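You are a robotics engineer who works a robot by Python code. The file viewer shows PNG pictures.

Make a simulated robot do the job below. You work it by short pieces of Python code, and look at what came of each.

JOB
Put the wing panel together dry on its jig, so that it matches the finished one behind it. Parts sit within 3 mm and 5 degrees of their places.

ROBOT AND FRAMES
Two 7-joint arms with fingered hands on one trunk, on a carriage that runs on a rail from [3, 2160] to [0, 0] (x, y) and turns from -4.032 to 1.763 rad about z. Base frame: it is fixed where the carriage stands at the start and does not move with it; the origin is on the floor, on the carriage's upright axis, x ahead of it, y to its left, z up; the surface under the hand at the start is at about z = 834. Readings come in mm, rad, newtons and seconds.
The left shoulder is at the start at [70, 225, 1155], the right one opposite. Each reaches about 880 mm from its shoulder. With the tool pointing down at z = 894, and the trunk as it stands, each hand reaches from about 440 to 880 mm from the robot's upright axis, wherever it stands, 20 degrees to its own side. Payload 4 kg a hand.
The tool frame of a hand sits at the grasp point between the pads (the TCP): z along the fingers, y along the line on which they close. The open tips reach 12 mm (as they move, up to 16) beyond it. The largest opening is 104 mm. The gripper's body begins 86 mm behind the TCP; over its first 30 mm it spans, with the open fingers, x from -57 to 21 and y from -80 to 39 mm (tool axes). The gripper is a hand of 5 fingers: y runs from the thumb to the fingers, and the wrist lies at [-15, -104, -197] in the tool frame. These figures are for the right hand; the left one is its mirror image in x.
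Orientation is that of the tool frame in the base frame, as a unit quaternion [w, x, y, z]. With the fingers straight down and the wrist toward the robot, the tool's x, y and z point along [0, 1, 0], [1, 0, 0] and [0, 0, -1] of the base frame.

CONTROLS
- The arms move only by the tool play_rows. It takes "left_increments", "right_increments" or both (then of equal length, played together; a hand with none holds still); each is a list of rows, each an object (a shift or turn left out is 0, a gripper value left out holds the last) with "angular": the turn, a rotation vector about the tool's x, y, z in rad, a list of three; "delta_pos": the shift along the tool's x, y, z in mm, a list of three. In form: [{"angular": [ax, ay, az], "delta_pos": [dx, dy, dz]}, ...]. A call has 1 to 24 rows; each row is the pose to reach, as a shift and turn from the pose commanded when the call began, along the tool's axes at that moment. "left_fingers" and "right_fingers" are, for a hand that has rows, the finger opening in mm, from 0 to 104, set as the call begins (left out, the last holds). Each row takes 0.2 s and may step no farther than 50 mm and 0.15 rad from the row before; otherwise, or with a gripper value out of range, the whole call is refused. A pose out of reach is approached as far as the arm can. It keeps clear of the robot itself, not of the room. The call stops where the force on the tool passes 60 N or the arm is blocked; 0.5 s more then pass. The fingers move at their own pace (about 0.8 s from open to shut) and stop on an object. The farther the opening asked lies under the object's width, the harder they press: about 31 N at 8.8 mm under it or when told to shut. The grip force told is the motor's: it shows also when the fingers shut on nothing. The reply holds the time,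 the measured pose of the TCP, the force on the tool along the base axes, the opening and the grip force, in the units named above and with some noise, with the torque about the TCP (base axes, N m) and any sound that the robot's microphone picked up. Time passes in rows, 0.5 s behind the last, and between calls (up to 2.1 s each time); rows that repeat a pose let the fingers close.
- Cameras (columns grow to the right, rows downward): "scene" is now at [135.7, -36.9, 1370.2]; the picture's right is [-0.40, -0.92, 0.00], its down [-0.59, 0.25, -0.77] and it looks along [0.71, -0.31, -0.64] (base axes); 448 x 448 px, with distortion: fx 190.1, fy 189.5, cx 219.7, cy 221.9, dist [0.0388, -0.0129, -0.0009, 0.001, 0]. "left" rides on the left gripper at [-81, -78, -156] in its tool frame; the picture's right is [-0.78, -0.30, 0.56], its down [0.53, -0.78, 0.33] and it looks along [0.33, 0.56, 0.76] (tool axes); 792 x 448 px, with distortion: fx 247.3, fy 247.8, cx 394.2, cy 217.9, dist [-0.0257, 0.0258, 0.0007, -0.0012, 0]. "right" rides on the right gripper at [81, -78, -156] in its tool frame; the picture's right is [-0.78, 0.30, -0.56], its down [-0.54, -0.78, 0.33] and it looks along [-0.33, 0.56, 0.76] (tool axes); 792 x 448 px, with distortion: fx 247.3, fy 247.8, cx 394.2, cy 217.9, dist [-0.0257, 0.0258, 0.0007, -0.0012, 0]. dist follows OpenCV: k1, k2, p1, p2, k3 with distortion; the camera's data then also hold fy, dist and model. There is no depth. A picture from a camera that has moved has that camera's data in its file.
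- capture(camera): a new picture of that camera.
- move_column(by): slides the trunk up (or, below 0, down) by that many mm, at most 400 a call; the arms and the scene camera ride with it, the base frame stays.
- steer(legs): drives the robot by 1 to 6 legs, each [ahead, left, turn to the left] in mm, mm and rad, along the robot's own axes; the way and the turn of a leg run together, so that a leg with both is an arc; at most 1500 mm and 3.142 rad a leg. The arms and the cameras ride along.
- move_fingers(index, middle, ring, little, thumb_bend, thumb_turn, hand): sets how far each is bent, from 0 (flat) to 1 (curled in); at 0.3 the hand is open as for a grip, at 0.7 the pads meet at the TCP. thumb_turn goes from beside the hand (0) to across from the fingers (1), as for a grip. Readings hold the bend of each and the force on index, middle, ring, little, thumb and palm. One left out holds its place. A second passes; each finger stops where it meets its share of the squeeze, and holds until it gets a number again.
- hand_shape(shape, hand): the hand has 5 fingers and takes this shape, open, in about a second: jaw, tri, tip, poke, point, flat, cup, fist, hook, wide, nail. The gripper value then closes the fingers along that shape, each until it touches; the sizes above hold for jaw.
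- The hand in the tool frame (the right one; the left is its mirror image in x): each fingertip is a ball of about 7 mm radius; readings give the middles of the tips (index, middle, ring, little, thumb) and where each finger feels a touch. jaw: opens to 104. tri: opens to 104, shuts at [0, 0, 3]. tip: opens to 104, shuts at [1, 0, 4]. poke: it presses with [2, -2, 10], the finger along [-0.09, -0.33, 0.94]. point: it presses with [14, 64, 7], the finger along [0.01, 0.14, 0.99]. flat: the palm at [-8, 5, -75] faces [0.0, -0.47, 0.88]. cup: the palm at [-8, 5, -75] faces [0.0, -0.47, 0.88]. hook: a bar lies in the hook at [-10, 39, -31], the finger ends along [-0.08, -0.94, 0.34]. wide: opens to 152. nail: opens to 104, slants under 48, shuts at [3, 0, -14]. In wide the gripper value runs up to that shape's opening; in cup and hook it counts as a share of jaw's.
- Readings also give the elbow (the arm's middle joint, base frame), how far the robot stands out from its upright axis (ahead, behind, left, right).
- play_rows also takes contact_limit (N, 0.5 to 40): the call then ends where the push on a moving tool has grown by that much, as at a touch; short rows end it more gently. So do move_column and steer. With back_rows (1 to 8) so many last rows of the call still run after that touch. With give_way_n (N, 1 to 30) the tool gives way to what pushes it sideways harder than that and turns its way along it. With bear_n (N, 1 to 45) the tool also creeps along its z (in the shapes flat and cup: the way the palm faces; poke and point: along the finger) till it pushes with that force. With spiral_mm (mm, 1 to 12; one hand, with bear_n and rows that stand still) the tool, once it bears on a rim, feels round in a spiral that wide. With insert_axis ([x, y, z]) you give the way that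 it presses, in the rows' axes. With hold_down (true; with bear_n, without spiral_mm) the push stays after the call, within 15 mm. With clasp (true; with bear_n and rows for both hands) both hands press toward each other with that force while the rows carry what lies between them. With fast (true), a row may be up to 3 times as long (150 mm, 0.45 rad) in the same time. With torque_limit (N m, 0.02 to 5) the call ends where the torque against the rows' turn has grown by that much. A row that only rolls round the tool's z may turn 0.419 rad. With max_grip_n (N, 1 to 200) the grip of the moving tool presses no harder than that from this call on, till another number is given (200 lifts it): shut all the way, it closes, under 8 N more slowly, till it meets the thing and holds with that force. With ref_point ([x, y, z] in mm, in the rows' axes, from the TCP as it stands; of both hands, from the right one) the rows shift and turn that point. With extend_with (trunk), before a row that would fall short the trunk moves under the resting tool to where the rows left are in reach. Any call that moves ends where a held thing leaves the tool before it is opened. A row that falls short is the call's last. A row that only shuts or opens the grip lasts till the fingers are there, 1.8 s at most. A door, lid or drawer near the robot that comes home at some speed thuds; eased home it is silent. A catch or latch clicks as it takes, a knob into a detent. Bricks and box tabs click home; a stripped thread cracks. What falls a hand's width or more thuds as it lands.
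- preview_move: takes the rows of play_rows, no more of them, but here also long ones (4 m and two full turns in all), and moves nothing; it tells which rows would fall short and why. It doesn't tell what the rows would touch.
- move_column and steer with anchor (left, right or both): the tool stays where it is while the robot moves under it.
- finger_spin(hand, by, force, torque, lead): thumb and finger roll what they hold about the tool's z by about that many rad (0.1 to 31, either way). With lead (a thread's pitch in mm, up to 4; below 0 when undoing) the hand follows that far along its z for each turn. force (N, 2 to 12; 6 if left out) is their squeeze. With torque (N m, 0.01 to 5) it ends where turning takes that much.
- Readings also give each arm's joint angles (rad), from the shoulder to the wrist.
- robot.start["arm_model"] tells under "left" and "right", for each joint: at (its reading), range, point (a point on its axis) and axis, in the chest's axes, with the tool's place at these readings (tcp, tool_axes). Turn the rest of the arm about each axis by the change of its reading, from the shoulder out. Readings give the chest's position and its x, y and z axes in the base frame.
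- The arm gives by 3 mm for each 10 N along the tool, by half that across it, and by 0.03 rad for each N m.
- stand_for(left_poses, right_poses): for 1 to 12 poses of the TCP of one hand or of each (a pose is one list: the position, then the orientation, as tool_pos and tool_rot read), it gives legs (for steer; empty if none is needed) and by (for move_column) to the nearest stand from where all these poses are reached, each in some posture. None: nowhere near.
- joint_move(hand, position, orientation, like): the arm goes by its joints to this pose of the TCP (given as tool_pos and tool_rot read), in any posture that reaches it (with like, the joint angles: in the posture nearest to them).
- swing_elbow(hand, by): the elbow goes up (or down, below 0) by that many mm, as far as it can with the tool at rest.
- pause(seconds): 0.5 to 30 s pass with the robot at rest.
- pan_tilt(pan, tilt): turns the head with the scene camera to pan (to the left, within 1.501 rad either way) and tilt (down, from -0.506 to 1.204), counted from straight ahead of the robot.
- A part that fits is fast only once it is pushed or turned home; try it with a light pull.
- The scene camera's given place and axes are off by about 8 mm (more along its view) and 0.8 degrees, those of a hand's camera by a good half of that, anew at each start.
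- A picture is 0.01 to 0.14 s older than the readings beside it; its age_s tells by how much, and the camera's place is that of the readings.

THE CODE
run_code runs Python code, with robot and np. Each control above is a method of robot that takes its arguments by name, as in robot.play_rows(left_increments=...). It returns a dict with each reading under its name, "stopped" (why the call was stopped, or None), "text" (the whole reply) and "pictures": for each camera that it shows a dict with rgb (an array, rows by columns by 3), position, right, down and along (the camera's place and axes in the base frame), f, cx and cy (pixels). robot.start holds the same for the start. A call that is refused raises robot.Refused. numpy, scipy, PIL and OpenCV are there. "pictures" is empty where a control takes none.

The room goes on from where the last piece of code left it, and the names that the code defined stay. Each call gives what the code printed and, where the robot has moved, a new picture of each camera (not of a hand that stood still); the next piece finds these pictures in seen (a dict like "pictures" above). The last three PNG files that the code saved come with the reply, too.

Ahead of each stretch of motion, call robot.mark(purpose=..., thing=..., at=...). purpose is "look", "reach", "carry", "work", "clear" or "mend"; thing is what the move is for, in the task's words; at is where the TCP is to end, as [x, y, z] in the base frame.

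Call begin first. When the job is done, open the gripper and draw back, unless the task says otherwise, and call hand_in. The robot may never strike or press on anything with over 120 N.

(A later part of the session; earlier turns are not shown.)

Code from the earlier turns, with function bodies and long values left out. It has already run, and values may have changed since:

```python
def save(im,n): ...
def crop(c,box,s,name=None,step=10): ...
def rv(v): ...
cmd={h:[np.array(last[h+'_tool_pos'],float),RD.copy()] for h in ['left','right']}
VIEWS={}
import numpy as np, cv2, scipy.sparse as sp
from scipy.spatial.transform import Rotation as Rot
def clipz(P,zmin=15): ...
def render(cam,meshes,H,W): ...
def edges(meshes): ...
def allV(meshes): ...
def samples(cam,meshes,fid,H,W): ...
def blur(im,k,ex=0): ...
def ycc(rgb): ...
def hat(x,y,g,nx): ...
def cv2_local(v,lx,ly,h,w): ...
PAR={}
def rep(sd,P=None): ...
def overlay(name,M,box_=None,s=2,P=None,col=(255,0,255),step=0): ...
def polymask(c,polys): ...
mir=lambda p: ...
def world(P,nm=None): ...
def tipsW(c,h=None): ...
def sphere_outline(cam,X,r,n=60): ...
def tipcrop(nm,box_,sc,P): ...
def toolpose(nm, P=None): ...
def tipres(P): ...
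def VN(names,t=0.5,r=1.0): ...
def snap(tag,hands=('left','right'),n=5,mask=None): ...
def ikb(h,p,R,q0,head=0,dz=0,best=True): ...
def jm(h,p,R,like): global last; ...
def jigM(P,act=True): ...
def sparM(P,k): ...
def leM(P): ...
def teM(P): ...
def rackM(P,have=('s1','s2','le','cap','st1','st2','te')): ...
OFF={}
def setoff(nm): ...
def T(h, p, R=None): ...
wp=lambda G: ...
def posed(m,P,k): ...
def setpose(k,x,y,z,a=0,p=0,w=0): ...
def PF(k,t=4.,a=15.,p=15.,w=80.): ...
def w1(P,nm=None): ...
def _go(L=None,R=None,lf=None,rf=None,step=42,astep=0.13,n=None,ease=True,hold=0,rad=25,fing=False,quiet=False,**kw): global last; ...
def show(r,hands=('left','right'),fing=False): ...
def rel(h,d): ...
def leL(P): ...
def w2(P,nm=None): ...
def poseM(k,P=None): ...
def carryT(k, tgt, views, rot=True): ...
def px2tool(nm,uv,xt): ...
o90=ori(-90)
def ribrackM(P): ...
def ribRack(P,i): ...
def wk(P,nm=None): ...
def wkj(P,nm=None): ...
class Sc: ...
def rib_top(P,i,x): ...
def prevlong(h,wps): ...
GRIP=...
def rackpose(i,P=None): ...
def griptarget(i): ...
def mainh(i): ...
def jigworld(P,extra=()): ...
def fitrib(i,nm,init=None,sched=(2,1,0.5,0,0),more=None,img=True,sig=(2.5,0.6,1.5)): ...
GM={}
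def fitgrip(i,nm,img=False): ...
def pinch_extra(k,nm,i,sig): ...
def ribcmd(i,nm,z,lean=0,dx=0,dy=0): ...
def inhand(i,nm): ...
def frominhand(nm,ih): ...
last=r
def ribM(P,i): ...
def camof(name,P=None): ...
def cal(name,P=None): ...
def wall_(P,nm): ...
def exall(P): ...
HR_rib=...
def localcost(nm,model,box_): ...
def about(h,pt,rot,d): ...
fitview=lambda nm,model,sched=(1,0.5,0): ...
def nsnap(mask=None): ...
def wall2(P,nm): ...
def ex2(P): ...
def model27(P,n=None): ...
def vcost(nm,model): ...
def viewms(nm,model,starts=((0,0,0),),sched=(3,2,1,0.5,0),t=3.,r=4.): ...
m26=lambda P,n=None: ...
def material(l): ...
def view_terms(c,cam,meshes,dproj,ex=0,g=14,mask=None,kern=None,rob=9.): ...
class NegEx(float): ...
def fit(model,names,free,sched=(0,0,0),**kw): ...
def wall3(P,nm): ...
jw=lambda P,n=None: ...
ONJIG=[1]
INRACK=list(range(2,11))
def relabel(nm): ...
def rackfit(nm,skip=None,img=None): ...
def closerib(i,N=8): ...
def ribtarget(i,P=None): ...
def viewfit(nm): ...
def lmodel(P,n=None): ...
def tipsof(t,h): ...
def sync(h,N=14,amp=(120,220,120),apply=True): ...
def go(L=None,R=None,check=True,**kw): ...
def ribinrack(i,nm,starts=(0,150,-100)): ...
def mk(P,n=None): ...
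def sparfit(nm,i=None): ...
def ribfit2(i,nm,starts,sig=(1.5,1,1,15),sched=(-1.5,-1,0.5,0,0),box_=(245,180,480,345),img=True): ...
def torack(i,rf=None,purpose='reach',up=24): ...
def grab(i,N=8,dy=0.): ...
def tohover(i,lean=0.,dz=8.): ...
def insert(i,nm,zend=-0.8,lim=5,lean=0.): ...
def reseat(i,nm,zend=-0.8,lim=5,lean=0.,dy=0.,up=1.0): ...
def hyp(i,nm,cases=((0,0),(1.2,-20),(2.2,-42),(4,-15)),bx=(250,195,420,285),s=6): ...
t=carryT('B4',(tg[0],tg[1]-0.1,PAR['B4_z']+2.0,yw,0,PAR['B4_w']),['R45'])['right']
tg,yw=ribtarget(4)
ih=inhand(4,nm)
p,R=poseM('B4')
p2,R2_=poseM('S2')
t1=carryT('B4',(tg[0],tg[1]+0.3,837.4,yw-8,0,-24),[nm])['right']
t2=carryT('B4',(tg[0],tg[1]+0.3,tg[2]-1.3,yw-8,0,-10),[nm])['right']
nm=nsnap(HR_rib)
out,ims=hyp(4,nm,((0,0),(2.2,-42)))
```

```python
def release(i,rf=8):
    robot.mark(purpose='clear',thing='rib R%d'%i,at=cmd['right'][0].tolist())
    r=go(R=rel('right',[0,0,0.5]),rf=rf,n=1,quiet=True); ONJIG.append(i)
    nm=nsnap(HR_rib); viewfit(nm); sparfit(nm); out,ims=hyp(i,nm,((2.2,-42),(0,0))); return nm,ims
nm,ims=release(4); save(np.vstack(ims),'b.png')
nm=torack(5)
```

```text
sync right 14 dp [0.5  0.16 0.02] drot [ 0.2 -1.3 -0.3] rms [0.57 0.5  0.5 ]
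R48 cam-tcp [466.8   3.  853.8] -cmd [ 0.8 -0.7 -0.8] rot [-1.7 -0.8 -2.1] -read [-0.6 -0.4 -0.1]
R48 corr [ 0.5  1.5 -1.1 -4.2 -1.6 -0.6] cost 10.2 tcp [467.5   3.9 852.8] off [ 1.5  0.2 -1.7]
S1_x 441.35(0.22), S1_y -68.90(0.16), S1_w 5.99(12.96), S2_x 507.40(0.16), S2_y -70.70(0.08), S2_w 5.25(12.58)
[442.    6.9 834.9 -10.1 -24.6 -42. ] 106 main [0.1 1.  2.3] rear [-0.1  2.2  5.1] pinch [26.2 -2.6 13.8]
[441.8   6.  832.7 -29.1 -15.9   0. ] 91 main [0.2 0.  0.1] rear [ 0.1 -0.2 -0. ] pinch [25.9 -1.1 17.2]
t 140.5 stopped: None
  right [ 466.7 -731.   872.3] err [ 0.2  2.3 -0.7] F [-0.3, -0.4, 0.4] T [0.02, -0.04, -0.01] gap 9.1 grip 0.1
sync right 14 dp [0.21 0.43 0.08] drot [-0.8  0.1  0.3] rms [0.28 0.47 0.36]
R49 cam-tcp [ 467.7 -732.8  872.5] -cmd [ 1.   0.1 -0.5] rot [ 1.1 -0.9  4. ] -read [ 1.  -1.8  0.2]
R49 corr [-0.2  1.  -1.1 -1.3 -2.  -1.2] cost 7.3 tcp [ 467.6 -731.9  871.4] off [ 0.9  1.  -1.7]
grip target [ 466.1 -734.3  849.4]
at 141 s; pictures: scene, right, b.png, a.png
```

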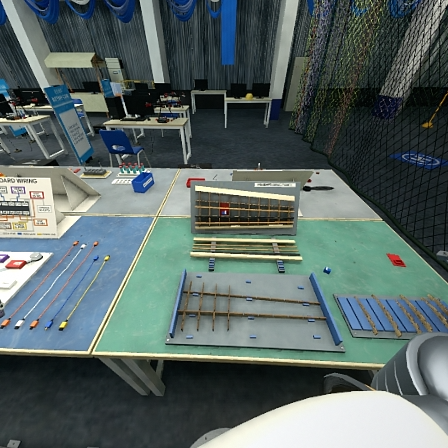

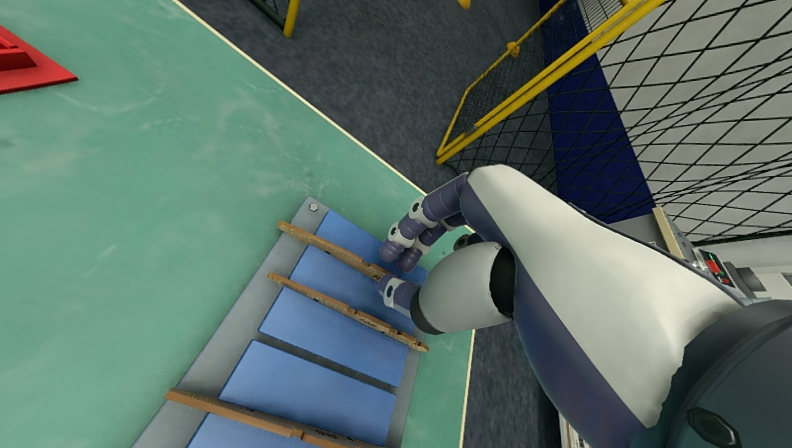

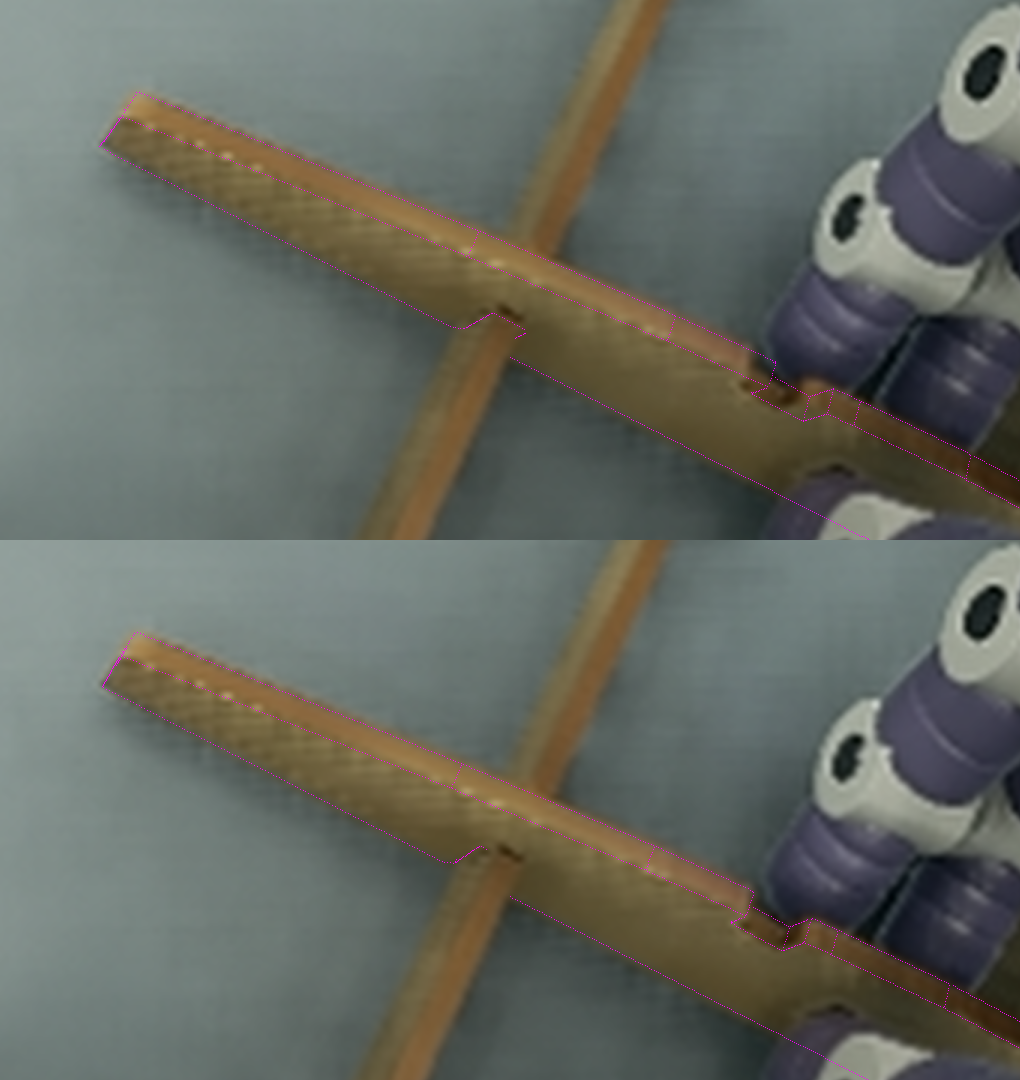

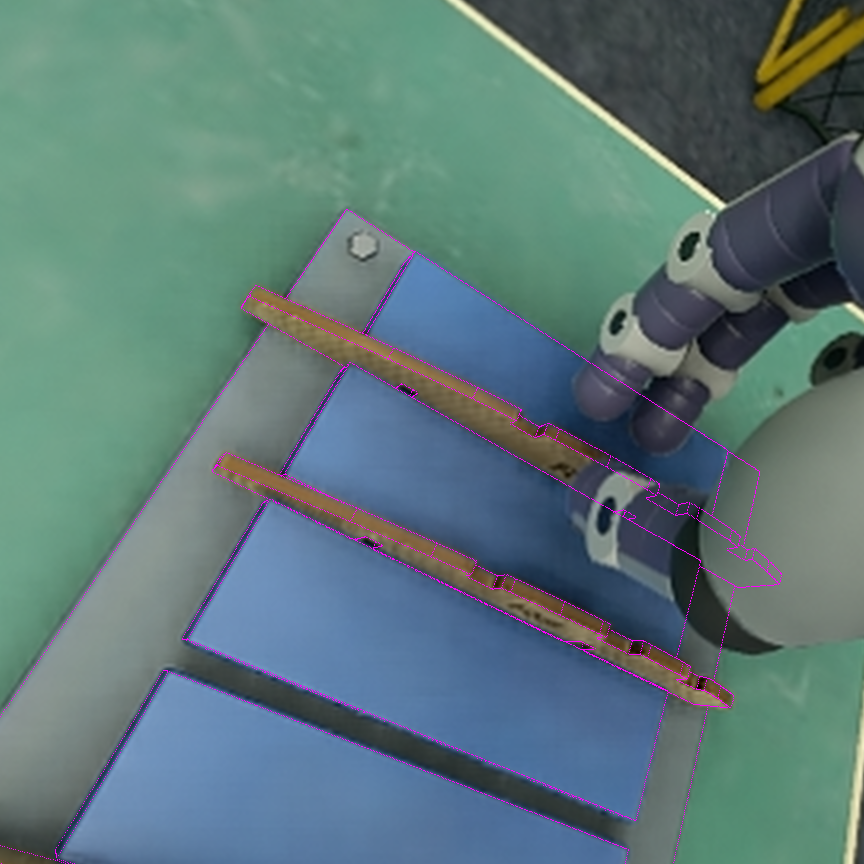

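```python
INHE=np.array([12.,70.])
def pick(i,**k):
    nm=grab(i,**k)
    if nm and GM[i][0][2]<GRIP[i][1]+1.5 and min(last['right_finger forces'][:2])>1.5:
        INRACK.remove(i); nm=tohover(i,dz=6.)
    return nm
nm=pick(5)
```

```text
sync right 14 dp [-0.07 -0.07 -0.11] drot [ 0.4  0.3 -0.9] rms [0.31 0.42 0.38]
t 143.6 stopped: None
  right [ 465.3 -735.3  849.8] err [-0.4 -0.9 -0.3] F [0.19, -0.14, 0.47] T [0.02, -0.01, 0.04] gap 0.3 grip 7.7
    ff [1.8, 3.3, 0.1, 0.0, 5.5, 0.1] tips [[8.9, 6.3, 3.8], [-9.0, 5.5, 3.6], [0.2, -7.6, 3.5]]
   right_touch : [[9.6, 1.6, 2.7], [-7.6, 0.7, 3.9], None, None, [-0.1, -2.4, 3.1]]
sync right 14 dp [ 0.11 -0.22  0.11] drot [-0.2  0.3  1.3] rms [0.49 0.65 0.54]
R50 cam-tcp [ 467.6 -735.1  849. ] -cmd [ 1.8 -0.5 -1.2] rot [-0.4 -2.6  2.1] -read [ 2.3  0.2 -0.8]
R50 corr [-1.5 -0.6 -0.   0.3  0.1 -1.7] cost 7.2 tcp [ 466.  -735.6  849. ] off [ 0.1 -1.  -1.2]
grip at [24.9 -1.1 19.4] [0.  0.  1.9] top [27.  26.4 25.4]
t 148.0 stopped: None
  right [465.7 -43.4 881.4] err [-0.2  0.2 -1.3] F [0.4, 0.4, -0.3] T [-0.03, 0.02, -0.01] gap 0.2 grip 7.9
    ff [3.1, 3.9, 0.1, 0.1, 7.0, 0.1] tips [[8.5, 6.6, 2.6], [-8.7, 4.7, 4.4], [0.2, -7.6, 3.5]]
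   right_touch : [[9.2, 0.9, 3.1], [-8.8, -0.3, 3.4], None, None, [-0.1, -3.2, 3.0]]
sync right 14 dp [0.18 0.22 0.17] drot [ 0.5  0.  -0.2] rms [0.39 0.52 0.47]
R51 cam-tcp [465.6 -43.8 882.5] -cmd [-0.5 -0.4 -0.4] rot [-1.6 -1.9 -6.3] -read [-0.1 -0.4  1.1]
R51 corr [ 1.9  1.6 -0.1 -2.8  0.7  0.7] cost 8.5 tcp [467.4 -42.6 882.7] off [ 1.3  0.8 -0.2]
S1_x 441.03(0.25), S1_y -69.01(0.23), S1_w -1.82(12.94), S2_x 507.25(0.19), S2_y -70.46(0.13), S2_w 1.92(14.60)
  [ 442.8  -38.3  859.7 -134.4   15.5   -7.8] 400
  [ 442.8  -38.3  859.7 -134.6   15.    -7.7] 398
  [442.2 -45.  860.8   9.9 -85.2   2.9] 905
pinch [24.9 -0.2 19.6] in hand [-90.  88.   2.] main err [ 1.65  5.58 27.06] rear err [ 0.72 -2.02 27.47]
at 148 s; pictures: scene, right, a.png
```

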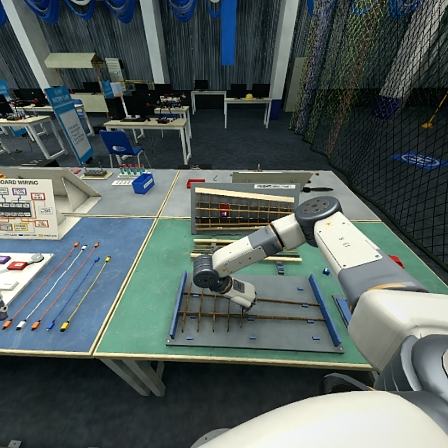

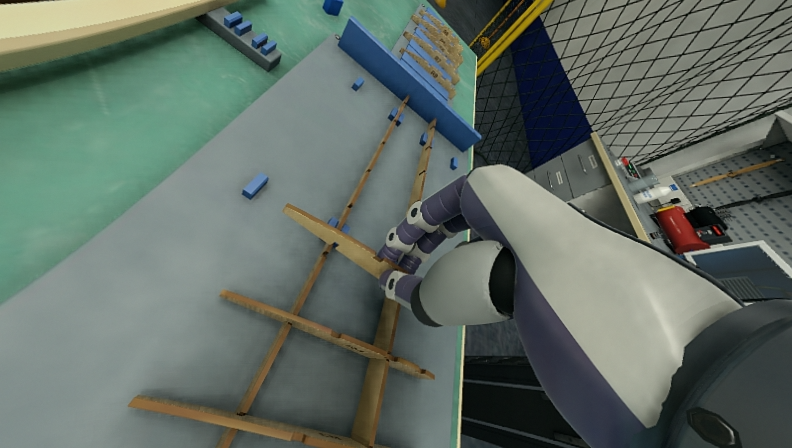

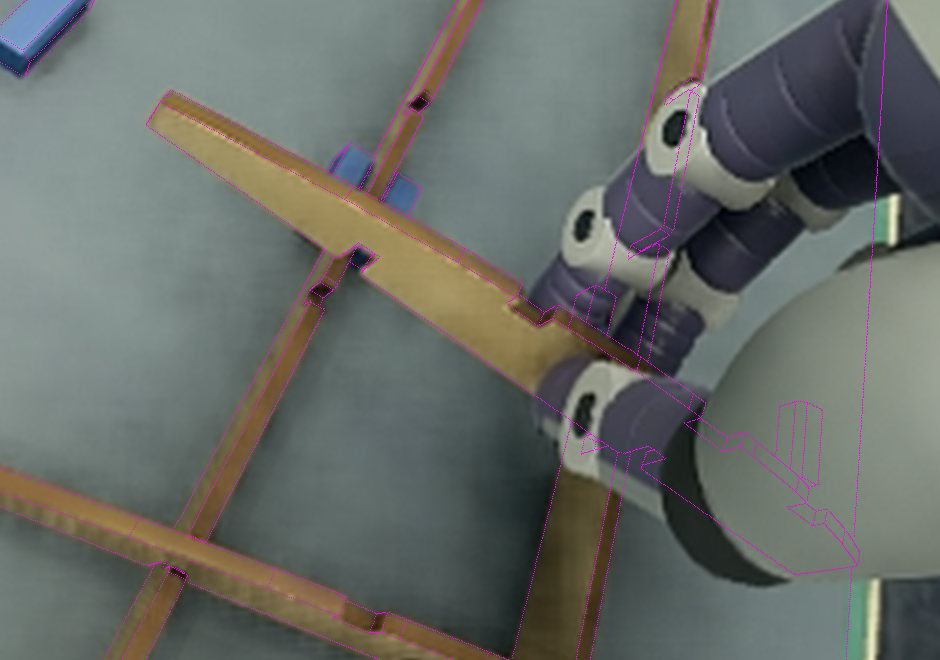

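```python
JEND=np.array([1.2,-0.2,-0.3])
def midins(i,nm,z=7.8,lim=4,lean=0.):
    ih=inhand(i,nm); z0=PAR['B%d_z'%i]-ribtarget(i)[0][2]; d=(OFF['right'][0]-JEND)*[0.3,0.3,0.6]
    t1=ribcmd(i,nm,min(z0,max(mainh(i),14)+2.5),lean);t2=ribcmd(i,nm,z,lean); t1=(t1[0]+d*[1,1,0],t1[1]); t2=(t2[0]+d,t2[1])
    robot.mark(purpose='carry',thing='rib R%d'%i,at=(t2[0]-[0,0,z]).tolist())
    r=go(R=[t1,t2],step=4.5,astep=0.05,contact_limit=lim,rad=1,hold=1,fing=True)
    nm2=nsnap(HR_rib); viewfit(nm2); sparfit(nm2); s0=np.array(frominhand(nm2,ih)); tg,yw=ribtarget(i)
    ribfit2(i,nm2,[s0,np.r_[tg[:2],s0[2],yw,20,0]],sig=(1.,1,0.8,6)); return nm2
nm=midins(5,nm)
```

```text
t 150.2 stopped: None
  right [465.3 -46.  863.2] err [ 0.3 -0.4 -0.5] F [-0.2, -0.3, -0.4] T [0.01, 0.01, -0.02] gap 0.2 grip 7.5
    ff [3.3, 3.9, 0.0, 0.1, 7.1, 0.0] tips [[8.5, 6.6, 2.6], [-8.7, 4.7, 4.4], [0.2, -7.6, 3.5]]
   right_touch : [[9.4, 0.9, 2.1], [-8.7, -0.3, 3.0], None, None, [0.0, -3.3, 2.3]]
sync right 14 dp [-0.04 -0.14 -0.  ] drot [-0.3  0.4  0.2] rms [0.38 0.54 0.44]
R52 cam-tcp [465.3 -46.3 864. ] -cmd [ 0.4 -0.5  0.2] rot [ 2.  -3.4  1.3] -read [ 0.  -0.3  0.8]
R52 corr [ 1.4  1.3 -0.8 -1.   2.9 -0.8] cost 8.1 tcp [466.3 -45.1 863.5] off [ 1.3  0.6 -0.2]
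S1_x 440.92(0.23), S1_y -68.95(0.20), S1_w -4.38(11.51), S2_x 507.22(0.16), S2_y -70.51(0.10), S2_w -0.64(12.54)
  [441.2 -44.2 840.7 -16.2 -22.7   1.6] 322
  [441.2 -44.2 840.7 -16.4 -21.2   1.7] 322
pinch [24.9 -0.6 19.5] in hand [-92.  62.   1.] main err [ 0.28 -0.09  8.03] rear err [-0.12  0.37  7.81]
at 150 s; pictures: scene, right, a.png
```

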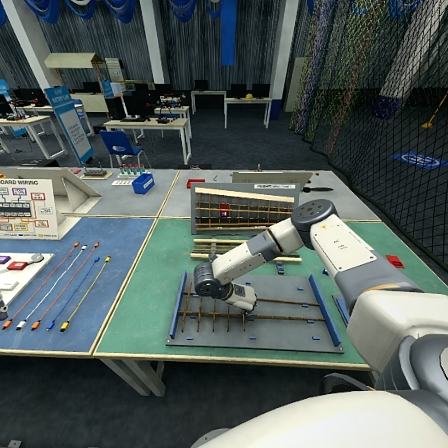

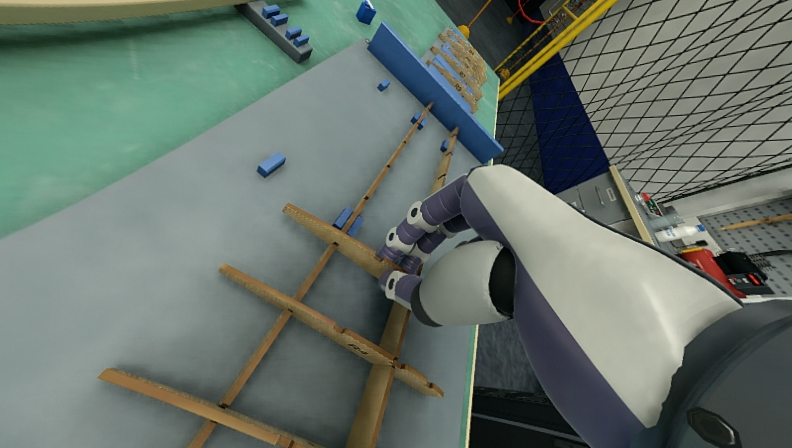

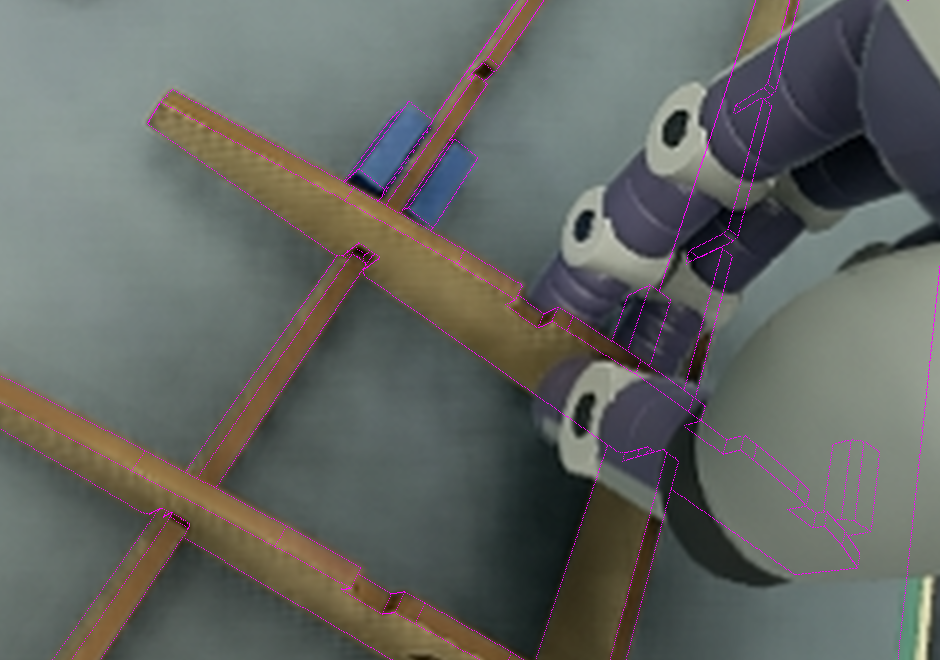

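```python
def finins(i,nm,zend=-0.7,lim=5,lean=0.,dy=0.):
    z0=PAR['B%d_z'%i]-ribtarget(i)[0][2]
    t1=ribcmd(i,nm,min(z0-0.5,6.8),lean,dy=dy);t2=ribcmd(i,nm,zend,lean,dy=dy); print('step',(t2[0]-cmd['right'][0]).round(2))
    robot.mark(purpose='carry',thing='rib R%d'%i,at=t2[0].tolist())
    r=go(R=[t1,t2],step=2.5,astep=0.02,contact_limit=lim,rad=0.3,hold=1,fing=True)
    nm2=nsnap(HR_rib); viewfit(nm2); sparfit(nm2); out,ims=hyp(i,nm2,((2.2,-42),(0,0)))
    tp,tR=toolpose(nm2); p,R=poseM('B%d'%i); pz=(R.T@(tp+tR@np.array([0,-0.7,3.4])-p))[2]-GM[i][0][2]; print('pinch excess',round(pz,1))
    save(np.vstack(ims),'b.png'); return nm2,(not r['stopped']) and pz<1.0
nm,ok=finins(5,nm); print(ok)
if ok:
    nm,ims=release(5); save(np.vstack(ims),'b.png'); nm=torack(6)
```

```text
step [-0.12 -0.39 -8.65]
t 151.8 stopped: None
  right [466.  -46.7 855.4] err [ 1.2 -0.5  0.3] F [0.6, 0.1, 2.4] T [0.0, -0.01, 0.01] gap 1.7 grip 8.2
    ff [3.4, 4.6, 0.1, 0.1, 7.7, 0.0] tips [[8.5, 6.6, 2.6], [-9.1, 5.3, 4.2], [-0.8, -7.5, 1.5]]
   right_touch : [[9.1, 1.7, 3.7], [-8.1, -0.4, 2.6], None, None, [0.3, -2.8, 2.9]]
sync right 14 dp [0.27 0.17 0.03] drot [ 1.  -1.2 -0. ] rms [0.4  0.52 0.72]
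R53 cam-tcp [465.1 -46.3 855.9] -cmd [-0.  -0.3  0.8] rot [-0.4  2.  -5.1] -read [-0.9  0.4  0.5]
R53 corr [ 1.   0.6 -0.4 -0.4 -1.3  0.9] cost 8.3 tcp [466.4 -45.8 855.5] off [1.3 0.2 0.3]
S1_x 440.98(0.22), S1_y -68.86(0.16), S1_w -3.63(11.29), S2_x 507.24(0.16), S2_y -70.37(0.09), S2_w -0.09(12.27)
[441.2 -44.1 834.9   9.6 -29.9 -42. ] 96 main [-0.1  0.   2.2] rear [-0.5  2.3  5. ] pinch [25.8 -2.1 16.1]
[441.4 -45.  832.7 -13.7 -18.7   0. ] 88 main [ 0.4 -1.   0.1] rear [ 0.  -0.4 -0. ] pinch [25.  -0.4 19.4]
pinch excess -0.0
True
sync right 14 dp [-0.33 -0.1  -0.45] drot [-1.1  0.4 -0.4] rms [0.34 0.35 0.51]
R54 cam-tcp [465.1 -46.3 855.9] -cmd [ 0.3 -0.2  0.7] rot [ 1.1  2.5 -4.8] -read [-0.9  0.5  0.6]
R54 corr [ 0.8  0.6 -0.4 -0.4 -1.9  1. ] cost 8.1 tcp [466.3 -45.8 855.4] off [1.6 0.3 0.2]
S1_x 440.99(0.24), S1_y -68.86(0.20), S1_w -3.69(12.14), S2_x 507.19(0.16), S2_y -70.35(0.10), S2_w 1.76(12.17)
[441.2 -43.8 834.9   8.5 -23.9 -42. ] 78 main [-0.1  0.2  2.3] rear [-0.5  2.3  5. ] pinch [25.8 -2.1 16.1]
[441.3 -44.5 832.7 -16.5  -4.    0. ] 72 main [ 0.3 -0.6  0.1] rear [-0.  -0.3 -0. ] pinch [25.  -0.5 19.4]
t 156.8 stopped: None
  right [ 466.1 -633.5  873.5] err [ 0.4 -2.3  1.2] F [-0.9, 0.0, -0.7] T [0.01, 0.0, -0.01] gap 9.5 grip 0.1
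sync right 14 dp [ 0.13 -0.04  0.66] drot [ 1.  -2.1  0.1] rms [0.44 0.42 0.38]
R55 cam-tcp [ 467.1 -634.8  872.6] -cmd [ 1.2 -3.6 -0.4] rot [-0.  -1.3 -3.4] -read [ 1.  -1.3 -0.9]
R55 corr [-0.3  2.1 -0.3 -3.6 -0.1  0.5] cost 7.8 tcp [ 466.8 -633.2  872.5] off [ 1.  -2.  -0.4]
grip target [ 465.3 -632.2  848.7]
at 157 s; pictures: scene, right, b.png, a.png
```

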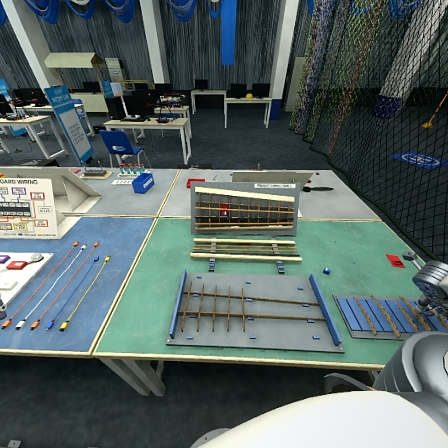

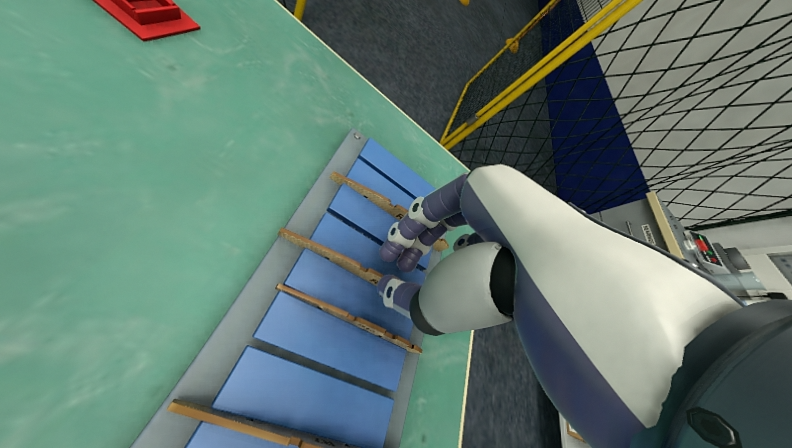

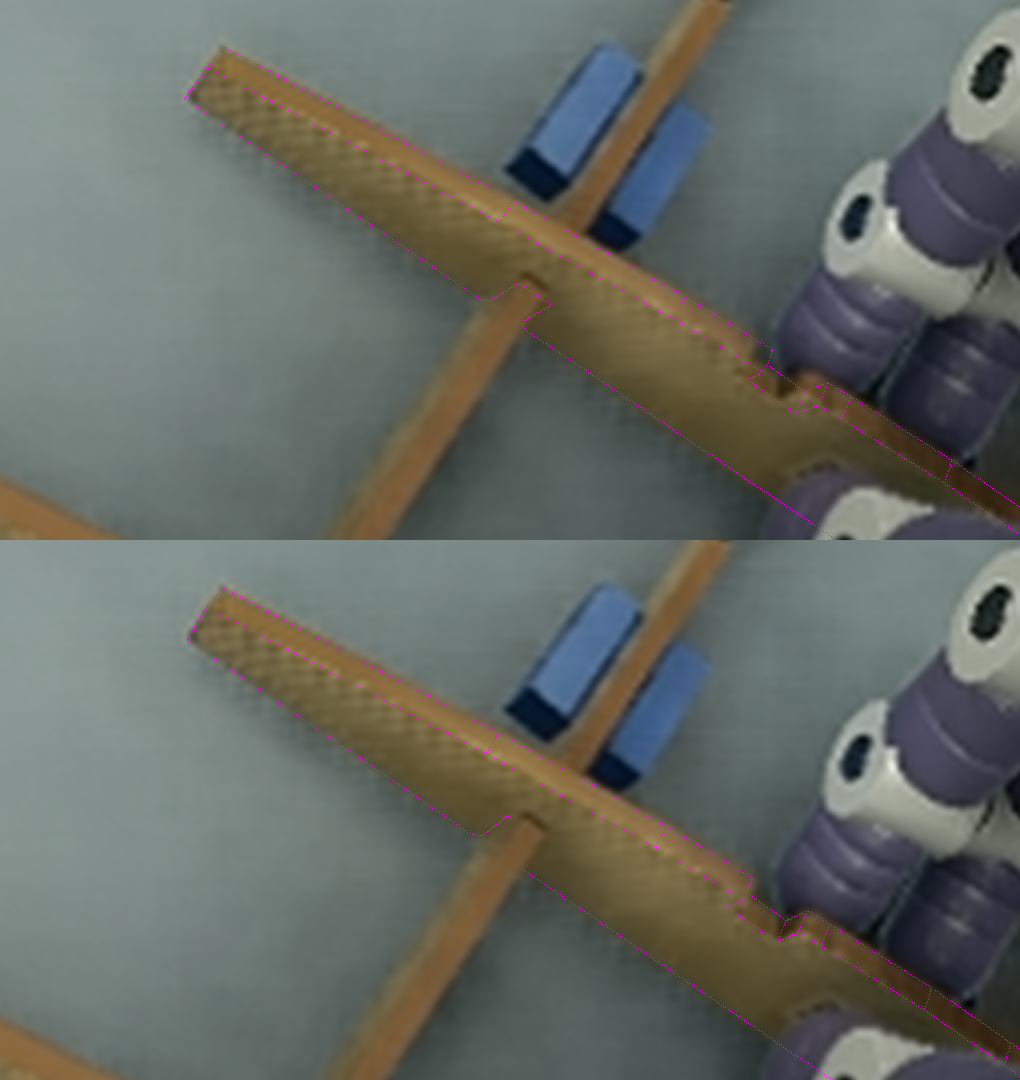

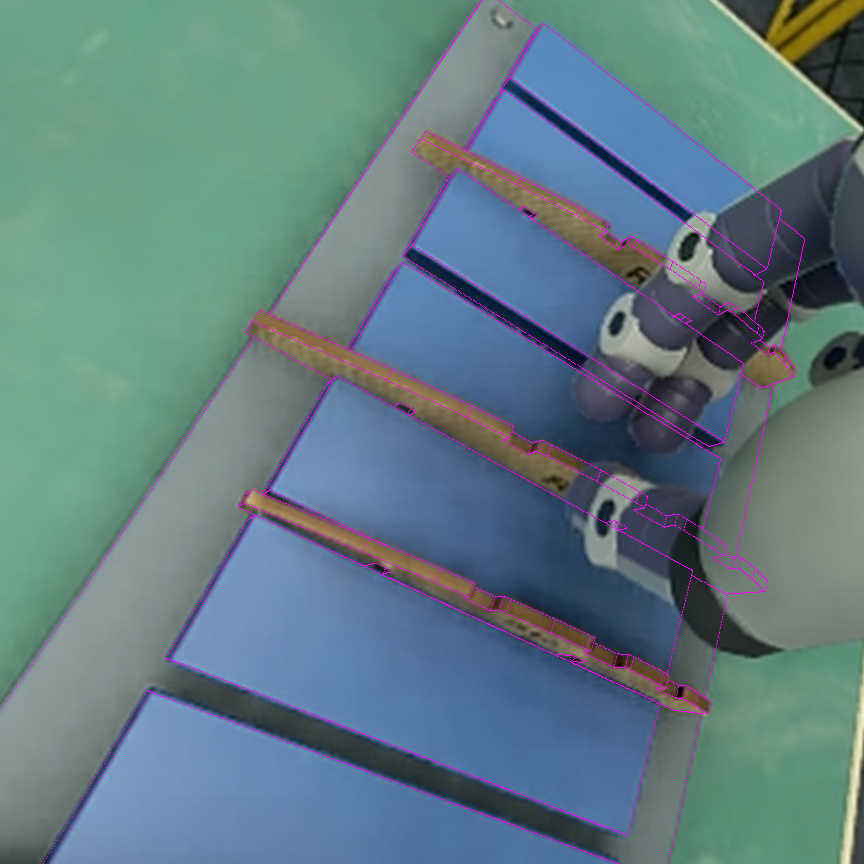

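```python
INHE=np.array([0.,70.]); JOFF=np.array([1.2,0.,-0.3])
def tohover(i,lean=0.,dz=6.):
    tg,yw=ribtarget(i); g=GM[i][0]; Rr=rv([0,0,yw*1e-3])@rv([lean*1e-3,0,0])
    Rh=Rr@(rv([0,0,INHE[0]*1e-3])@rv([INHE[1]*1e-3,0,0])).T@o90
    tcp=tg+[0,0,max(mainh(i),14)+dz]+Rr@(g+[0,0.,-0.2])-Rh@np.array([0,-0.7,3.4]); hov=tcp-JOFF
    robot.mark(purpose='carry',thing='rib R%d'%i,at=hov.tolist())
    p=cmd['right'][0]; zt=833+47+g[2]+3.4-JOFF[2]
    r=go(R=[rel('right',[0,0,22]),(np.r_[p[0],p[1]+20,zt+2],None),(np.r_[hov[0],max(hov[1]-15,-290),zt],Rh),(hov,Rh)],step=45,rad=18,fing=True)
    nm=nsnap(HR_rib); viewfit(nm); sparfit(nm)
    tp,tR=toolpose(nm); starts=[]
    for da in (0,-70,70):
        Rr=tR@o90.T@rv([0,0,(INHE[0]+da)*1e-3])@rv([INHE[1]*1e-3,0,0]); starts.append(list(tp+tR@np.array([0,-0.7,3.4])-Rr@(g+[0,0.,0]))+list(Rot.from_matrix(Rr).as_euler('ZXY')*1e3))
    ribfit2(i,nm,starts,sig=(1.,0.8,0.8,6)); return nm
nm=pick(6)
```

```text
sync right 14 dp [-0.08 -0.12 -0.05] drot [-1.   0.7 -0.4] rms [0.35 0.43 0.41]
t 159.5 stopped: None
  right [ 465.1 -632.1  848.9] err [ 0.2 -1.3 -0.3] F [0.35, -0.32, 0.3] T [-0.02, 0.02, 0.06] gap 2.9 grip 8.3
    ff [2.8, 2.9, 0.0, 0.0, 5.5, 0.1] tips [[7.2, 5.9, 3.2], [-8.9, 7.3, 2.8], [0.6, -6.9, 1.4]]
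   right_touch : [[8.5, 1.0, 3.6], [-9.4, 1.4, 3.6], None, None, [-0.5, -2.0, 1.9]]
sync right 14 dp [-0.02  0.01 -0.15] drot [-0.8  0.4 -0.1] rms [0.57 0.3  0.5 ]
R56 cam-tcp [ 465.2 -631.6  849.4] -cmd [ 0.3 -0.8  0.4] rot [ 0.7 -3.3 -3.4] -read [0.1 0.5 0.5]
R56 corr [-0.5  0.5 -0.6 -2.8 -0.7  0.3] cost 7.4 tcp [ 464.9 -631.5  849. ] off [-0.  -0.8 -0.1]
grip at [23.6  0.8 19.4] [0.  0.  2.9] top [25.9 25.3 24.3]
t 163.2 stopped: None
  right [464.4 -94.9 882.8] err [ 1.  -0.   0.9] F [-0.3, 1.0, -0.5] T [0.01, 0.0, -0.01] gap 0.5 grip 8.0
    ff [3.0, 3.4, 0.1, 0.0, 6.3, 0.0] tips [[9.1, 7.4, 4.2], [-9.4, 6.1, 3.5], [-0.1, -6.4, 2.5]]
   right_touch : [[9.3, 2.4, 4.1], [-9.2, 1.1, 2.9], None, None, [0.2, -1.5, 2.9]]
sync right 14 dp [0.07 0.24 0.45] drot [1.1 0.7 0.2] rms [0.31 0.38 0.44]
R57 cam-tcp [465.2 -97.  881.1] -cmd [ 1.7 -2.4 -1.3] rot [-0.8 -1.4 -1.1] -read [ 0.8 -2.1 -1.7]
R57 corr [-0.1  2.7  0.  -3.5  1.   0.9] cost 8.4 tcp [465.  -95.  881.5] off [ 1.5 -0.3 -0.9]
S1_x 441.01(0.27), S1_y -68.90(0.19), S1_w 0.01(14.27), S2_x 507.17(0.20), S2_y -70.48(0.09), S2_w 2.25(15.05)
  [441.2 -94.  859.  -52.7 -14.9   0.9] 393
  [441.2 -94.  859.1 -53.  -13.3   0.9] 395
  [441.4 -97.  859.3   3.1 -85.1   4.7] 523
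pinch [23.8  0.5 19.2] in hand [-30.  58.   3.] main err [ 0.26 -0.02 26.34] rear err [-0.08 -1.84 26.21]
at 163 s; pictures: scene, right, a.png
```

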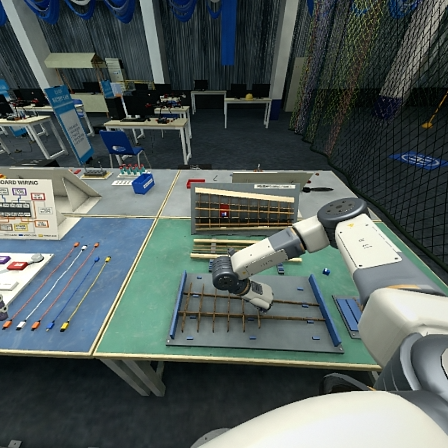

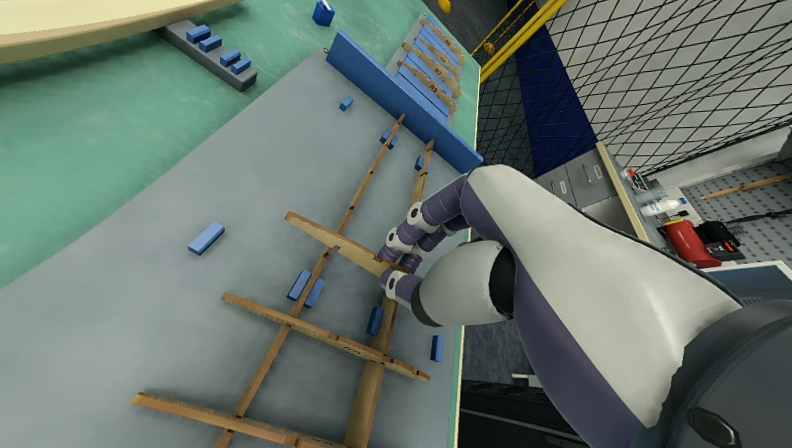

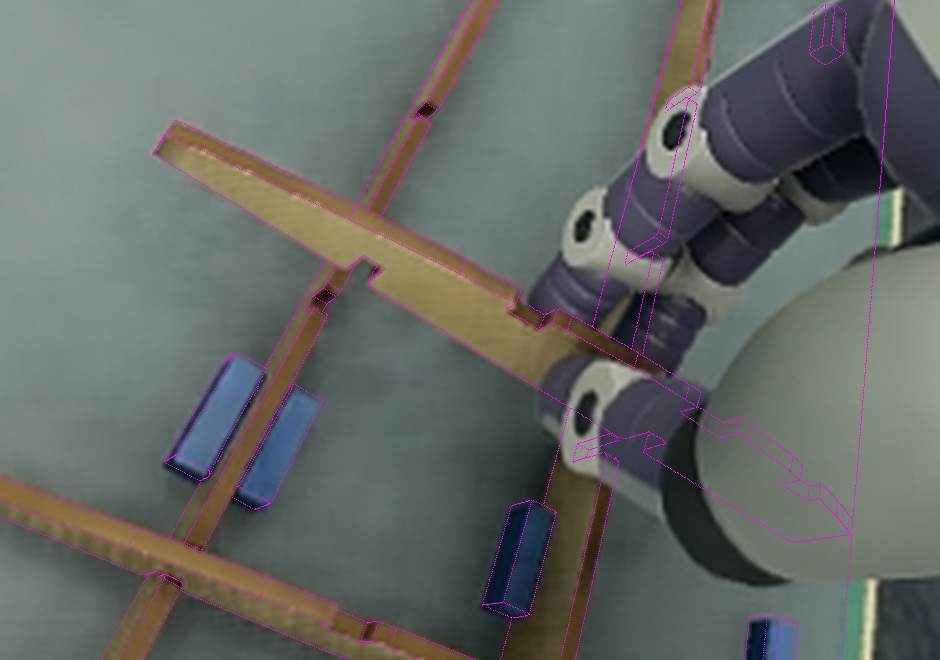

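```python
nm=midins(6,nm)
```

```text
t 164.8 stopped: None
  right [464.3 -93.5 862.3] err [ 0.8  0.7 -1.3] F [-0.2, -1.0, -0.2] T [0.01, 0.02, -0.02] gap 1.0 grip 8.2
    ff [3.2, 3.8, 0.1, 0.0, 6.8, 0.1] tips [[8.0, 6.1, 4.1], [-9.4, 6.1, 3.5], [-0.1, -8.7, 3.0]]
   right_touch : [[9.1, 0.6, 2.7], [-9.2, 0.8, 3.2], None, None, [0.6, -1.6, 2.6]]
sync right 14 dp [ 0.1  -0.46  0.01] drot [-1.5  0.4 -0.4] rms [0.3  0.46 0.37]
R58 cam-tcp [464.6 -95.4 862.5] -cmd [ 1.  -0.7 -1.1] rot [ 4.2  0.5 -1.7] -read [ 0.3 -1.9  0.2]
R58 corr [ 0.1  2.1  0.  -2.4 -0.9  1.9] cost 8.8 tcp [464.9 -93.8 862.7] off [ 1.4  0.8 -0.9]
S1_x 441.07(0.24), S1_y -68.98(0.25), S1_w -2.92(13.37), S2_x 507.20(0.18), S2_y -70.54(0.07), S2_w -0.63(13.66)
  [441.  -94.3 840.2   8.  -35.5   2.6] 455
  [441.  -94.3 840.2   7.8 -34.7   2.6] 454
pinch [24.   0.1 19.3] in hand [ 2. 19.  3.] main err [-0.02  0.    7.54] rear err [-0.24  2.06  7.29]
at 165 s; pictures: scene, right, a.png
```

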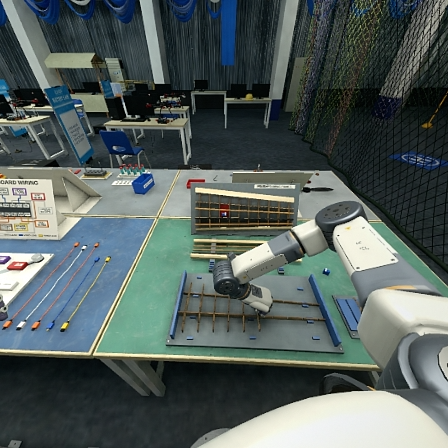

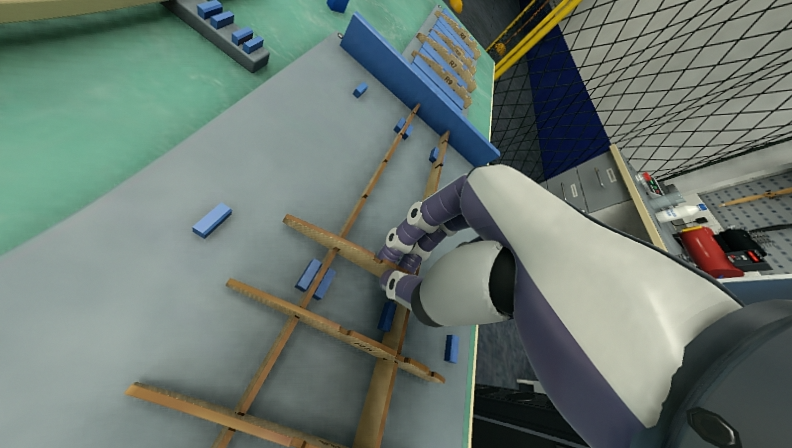

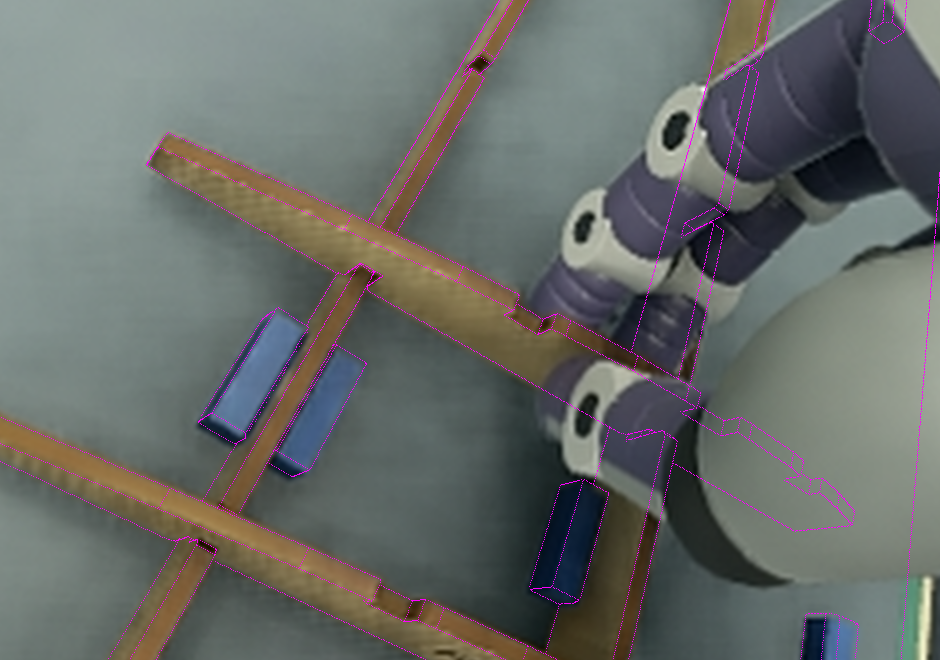

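```python
def fin2(i,nm,d,dyaw=0.,dlean=0.,zend=-0.7,lim=5):
    z0=PAR['B%d_z'%i]-ribtarget(i)[0][2]; p,R=cmd['right']; R1=rv([dlean*1e-3,0,dyaw*1e-3])@R
    t1=(p+[d[0],d[1],-0.3],R1); t2=(p+[d[0],d[1],zend-z0],R1)
    robot.mark(purpose='carry',thing='rib R%d'%i,at=t2[0].tolist())
    r=go(R=[t1,t2],step=2.,astep=0.02,contact_limit=lim,rad=0.3,hold=1,fing=True)
    nm2=nsnap(HR_rib); viewfit(nm2); sparfit(nm2); out,ims=hyp(i,nm2,((2.2,-42),(0,0)))
    tp,tR=toolpose(nm2); p,R=poseM('B%d'%i); pz=(R.T@(tp+tR@np.array([0,-0.7,3.4])-p))[2]-GM[i][0][2]; print('pinch excess',round(pz,1))
    save(np.vstack(ims),'b.png'); return nm2,(not r['stopped']) and pz<1.0
nm,ok=fin2(6,nm,(0,-1.4),dyaw=-5,dlean=10); print(ok)
```

```text
t 166.6 stopped: None
  right [463.6 -96.1 855.7] err [ 0.  -0.1  0.3] F [0.3, -0.6, 0.1] T [0.01, -0.04, -0.01] gap 1.0 grip 8.5
    ff [3.3, 3.5, 0.1, 0.0, 6.8, 0.1] tips [[8.0, 6.1, 4.1], [-9.4, 6.1, 3.5], [-0.1, -8.7, 3.0]]
   right_touch : [[9.6, 1.8, 3.7], [-8.8, 1.0, 3.0], None, None, [0.1, -1.7, 3.2]]
sync right 14 dp [-0.05  0.11  0.02] drot [0.8 0.4 0.3] rms [0.28 0.46 0.36]
R59 cam-tcp [463.9 -96.1 854.8] -cmd [ 0.4 -0.2 -0.7] rot [ 3.1  0.7 -5.8] -read [ 0.3  0.  -0.9]
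R59 corr [ 0.3  1.  -0.2 -3.1 -1.6  2.2] cost 9.1 tcp [464.6 -95.8 854.7] off [ 1.1  0.2 -0.7]
S1_x 440.79(0.23), S1_y -69.13(0.20), S1_w -6.68(13.14), S2_x 506.88(0.17), S2_y -70.58(0.08), S2_w -0.59(13.16)
[441.  -94.2 834.9   5.1 -40.5 -42. ] 93 main [-0.1  0.2  2.2] rear [-0.3  2.1  4.8] pinch [24.3 -1.8 15.8]
[440.7 -95.3 832.7 -12.9 -26.4   0. ] 75 main [ 0.  -0.9  0. ] rear [-0.2 -0.3 -0. ] pinch [23.8 -0.2 19. ]
pinch excess -0.4
True
at 167 s; pictures: scene, right, b.png
```

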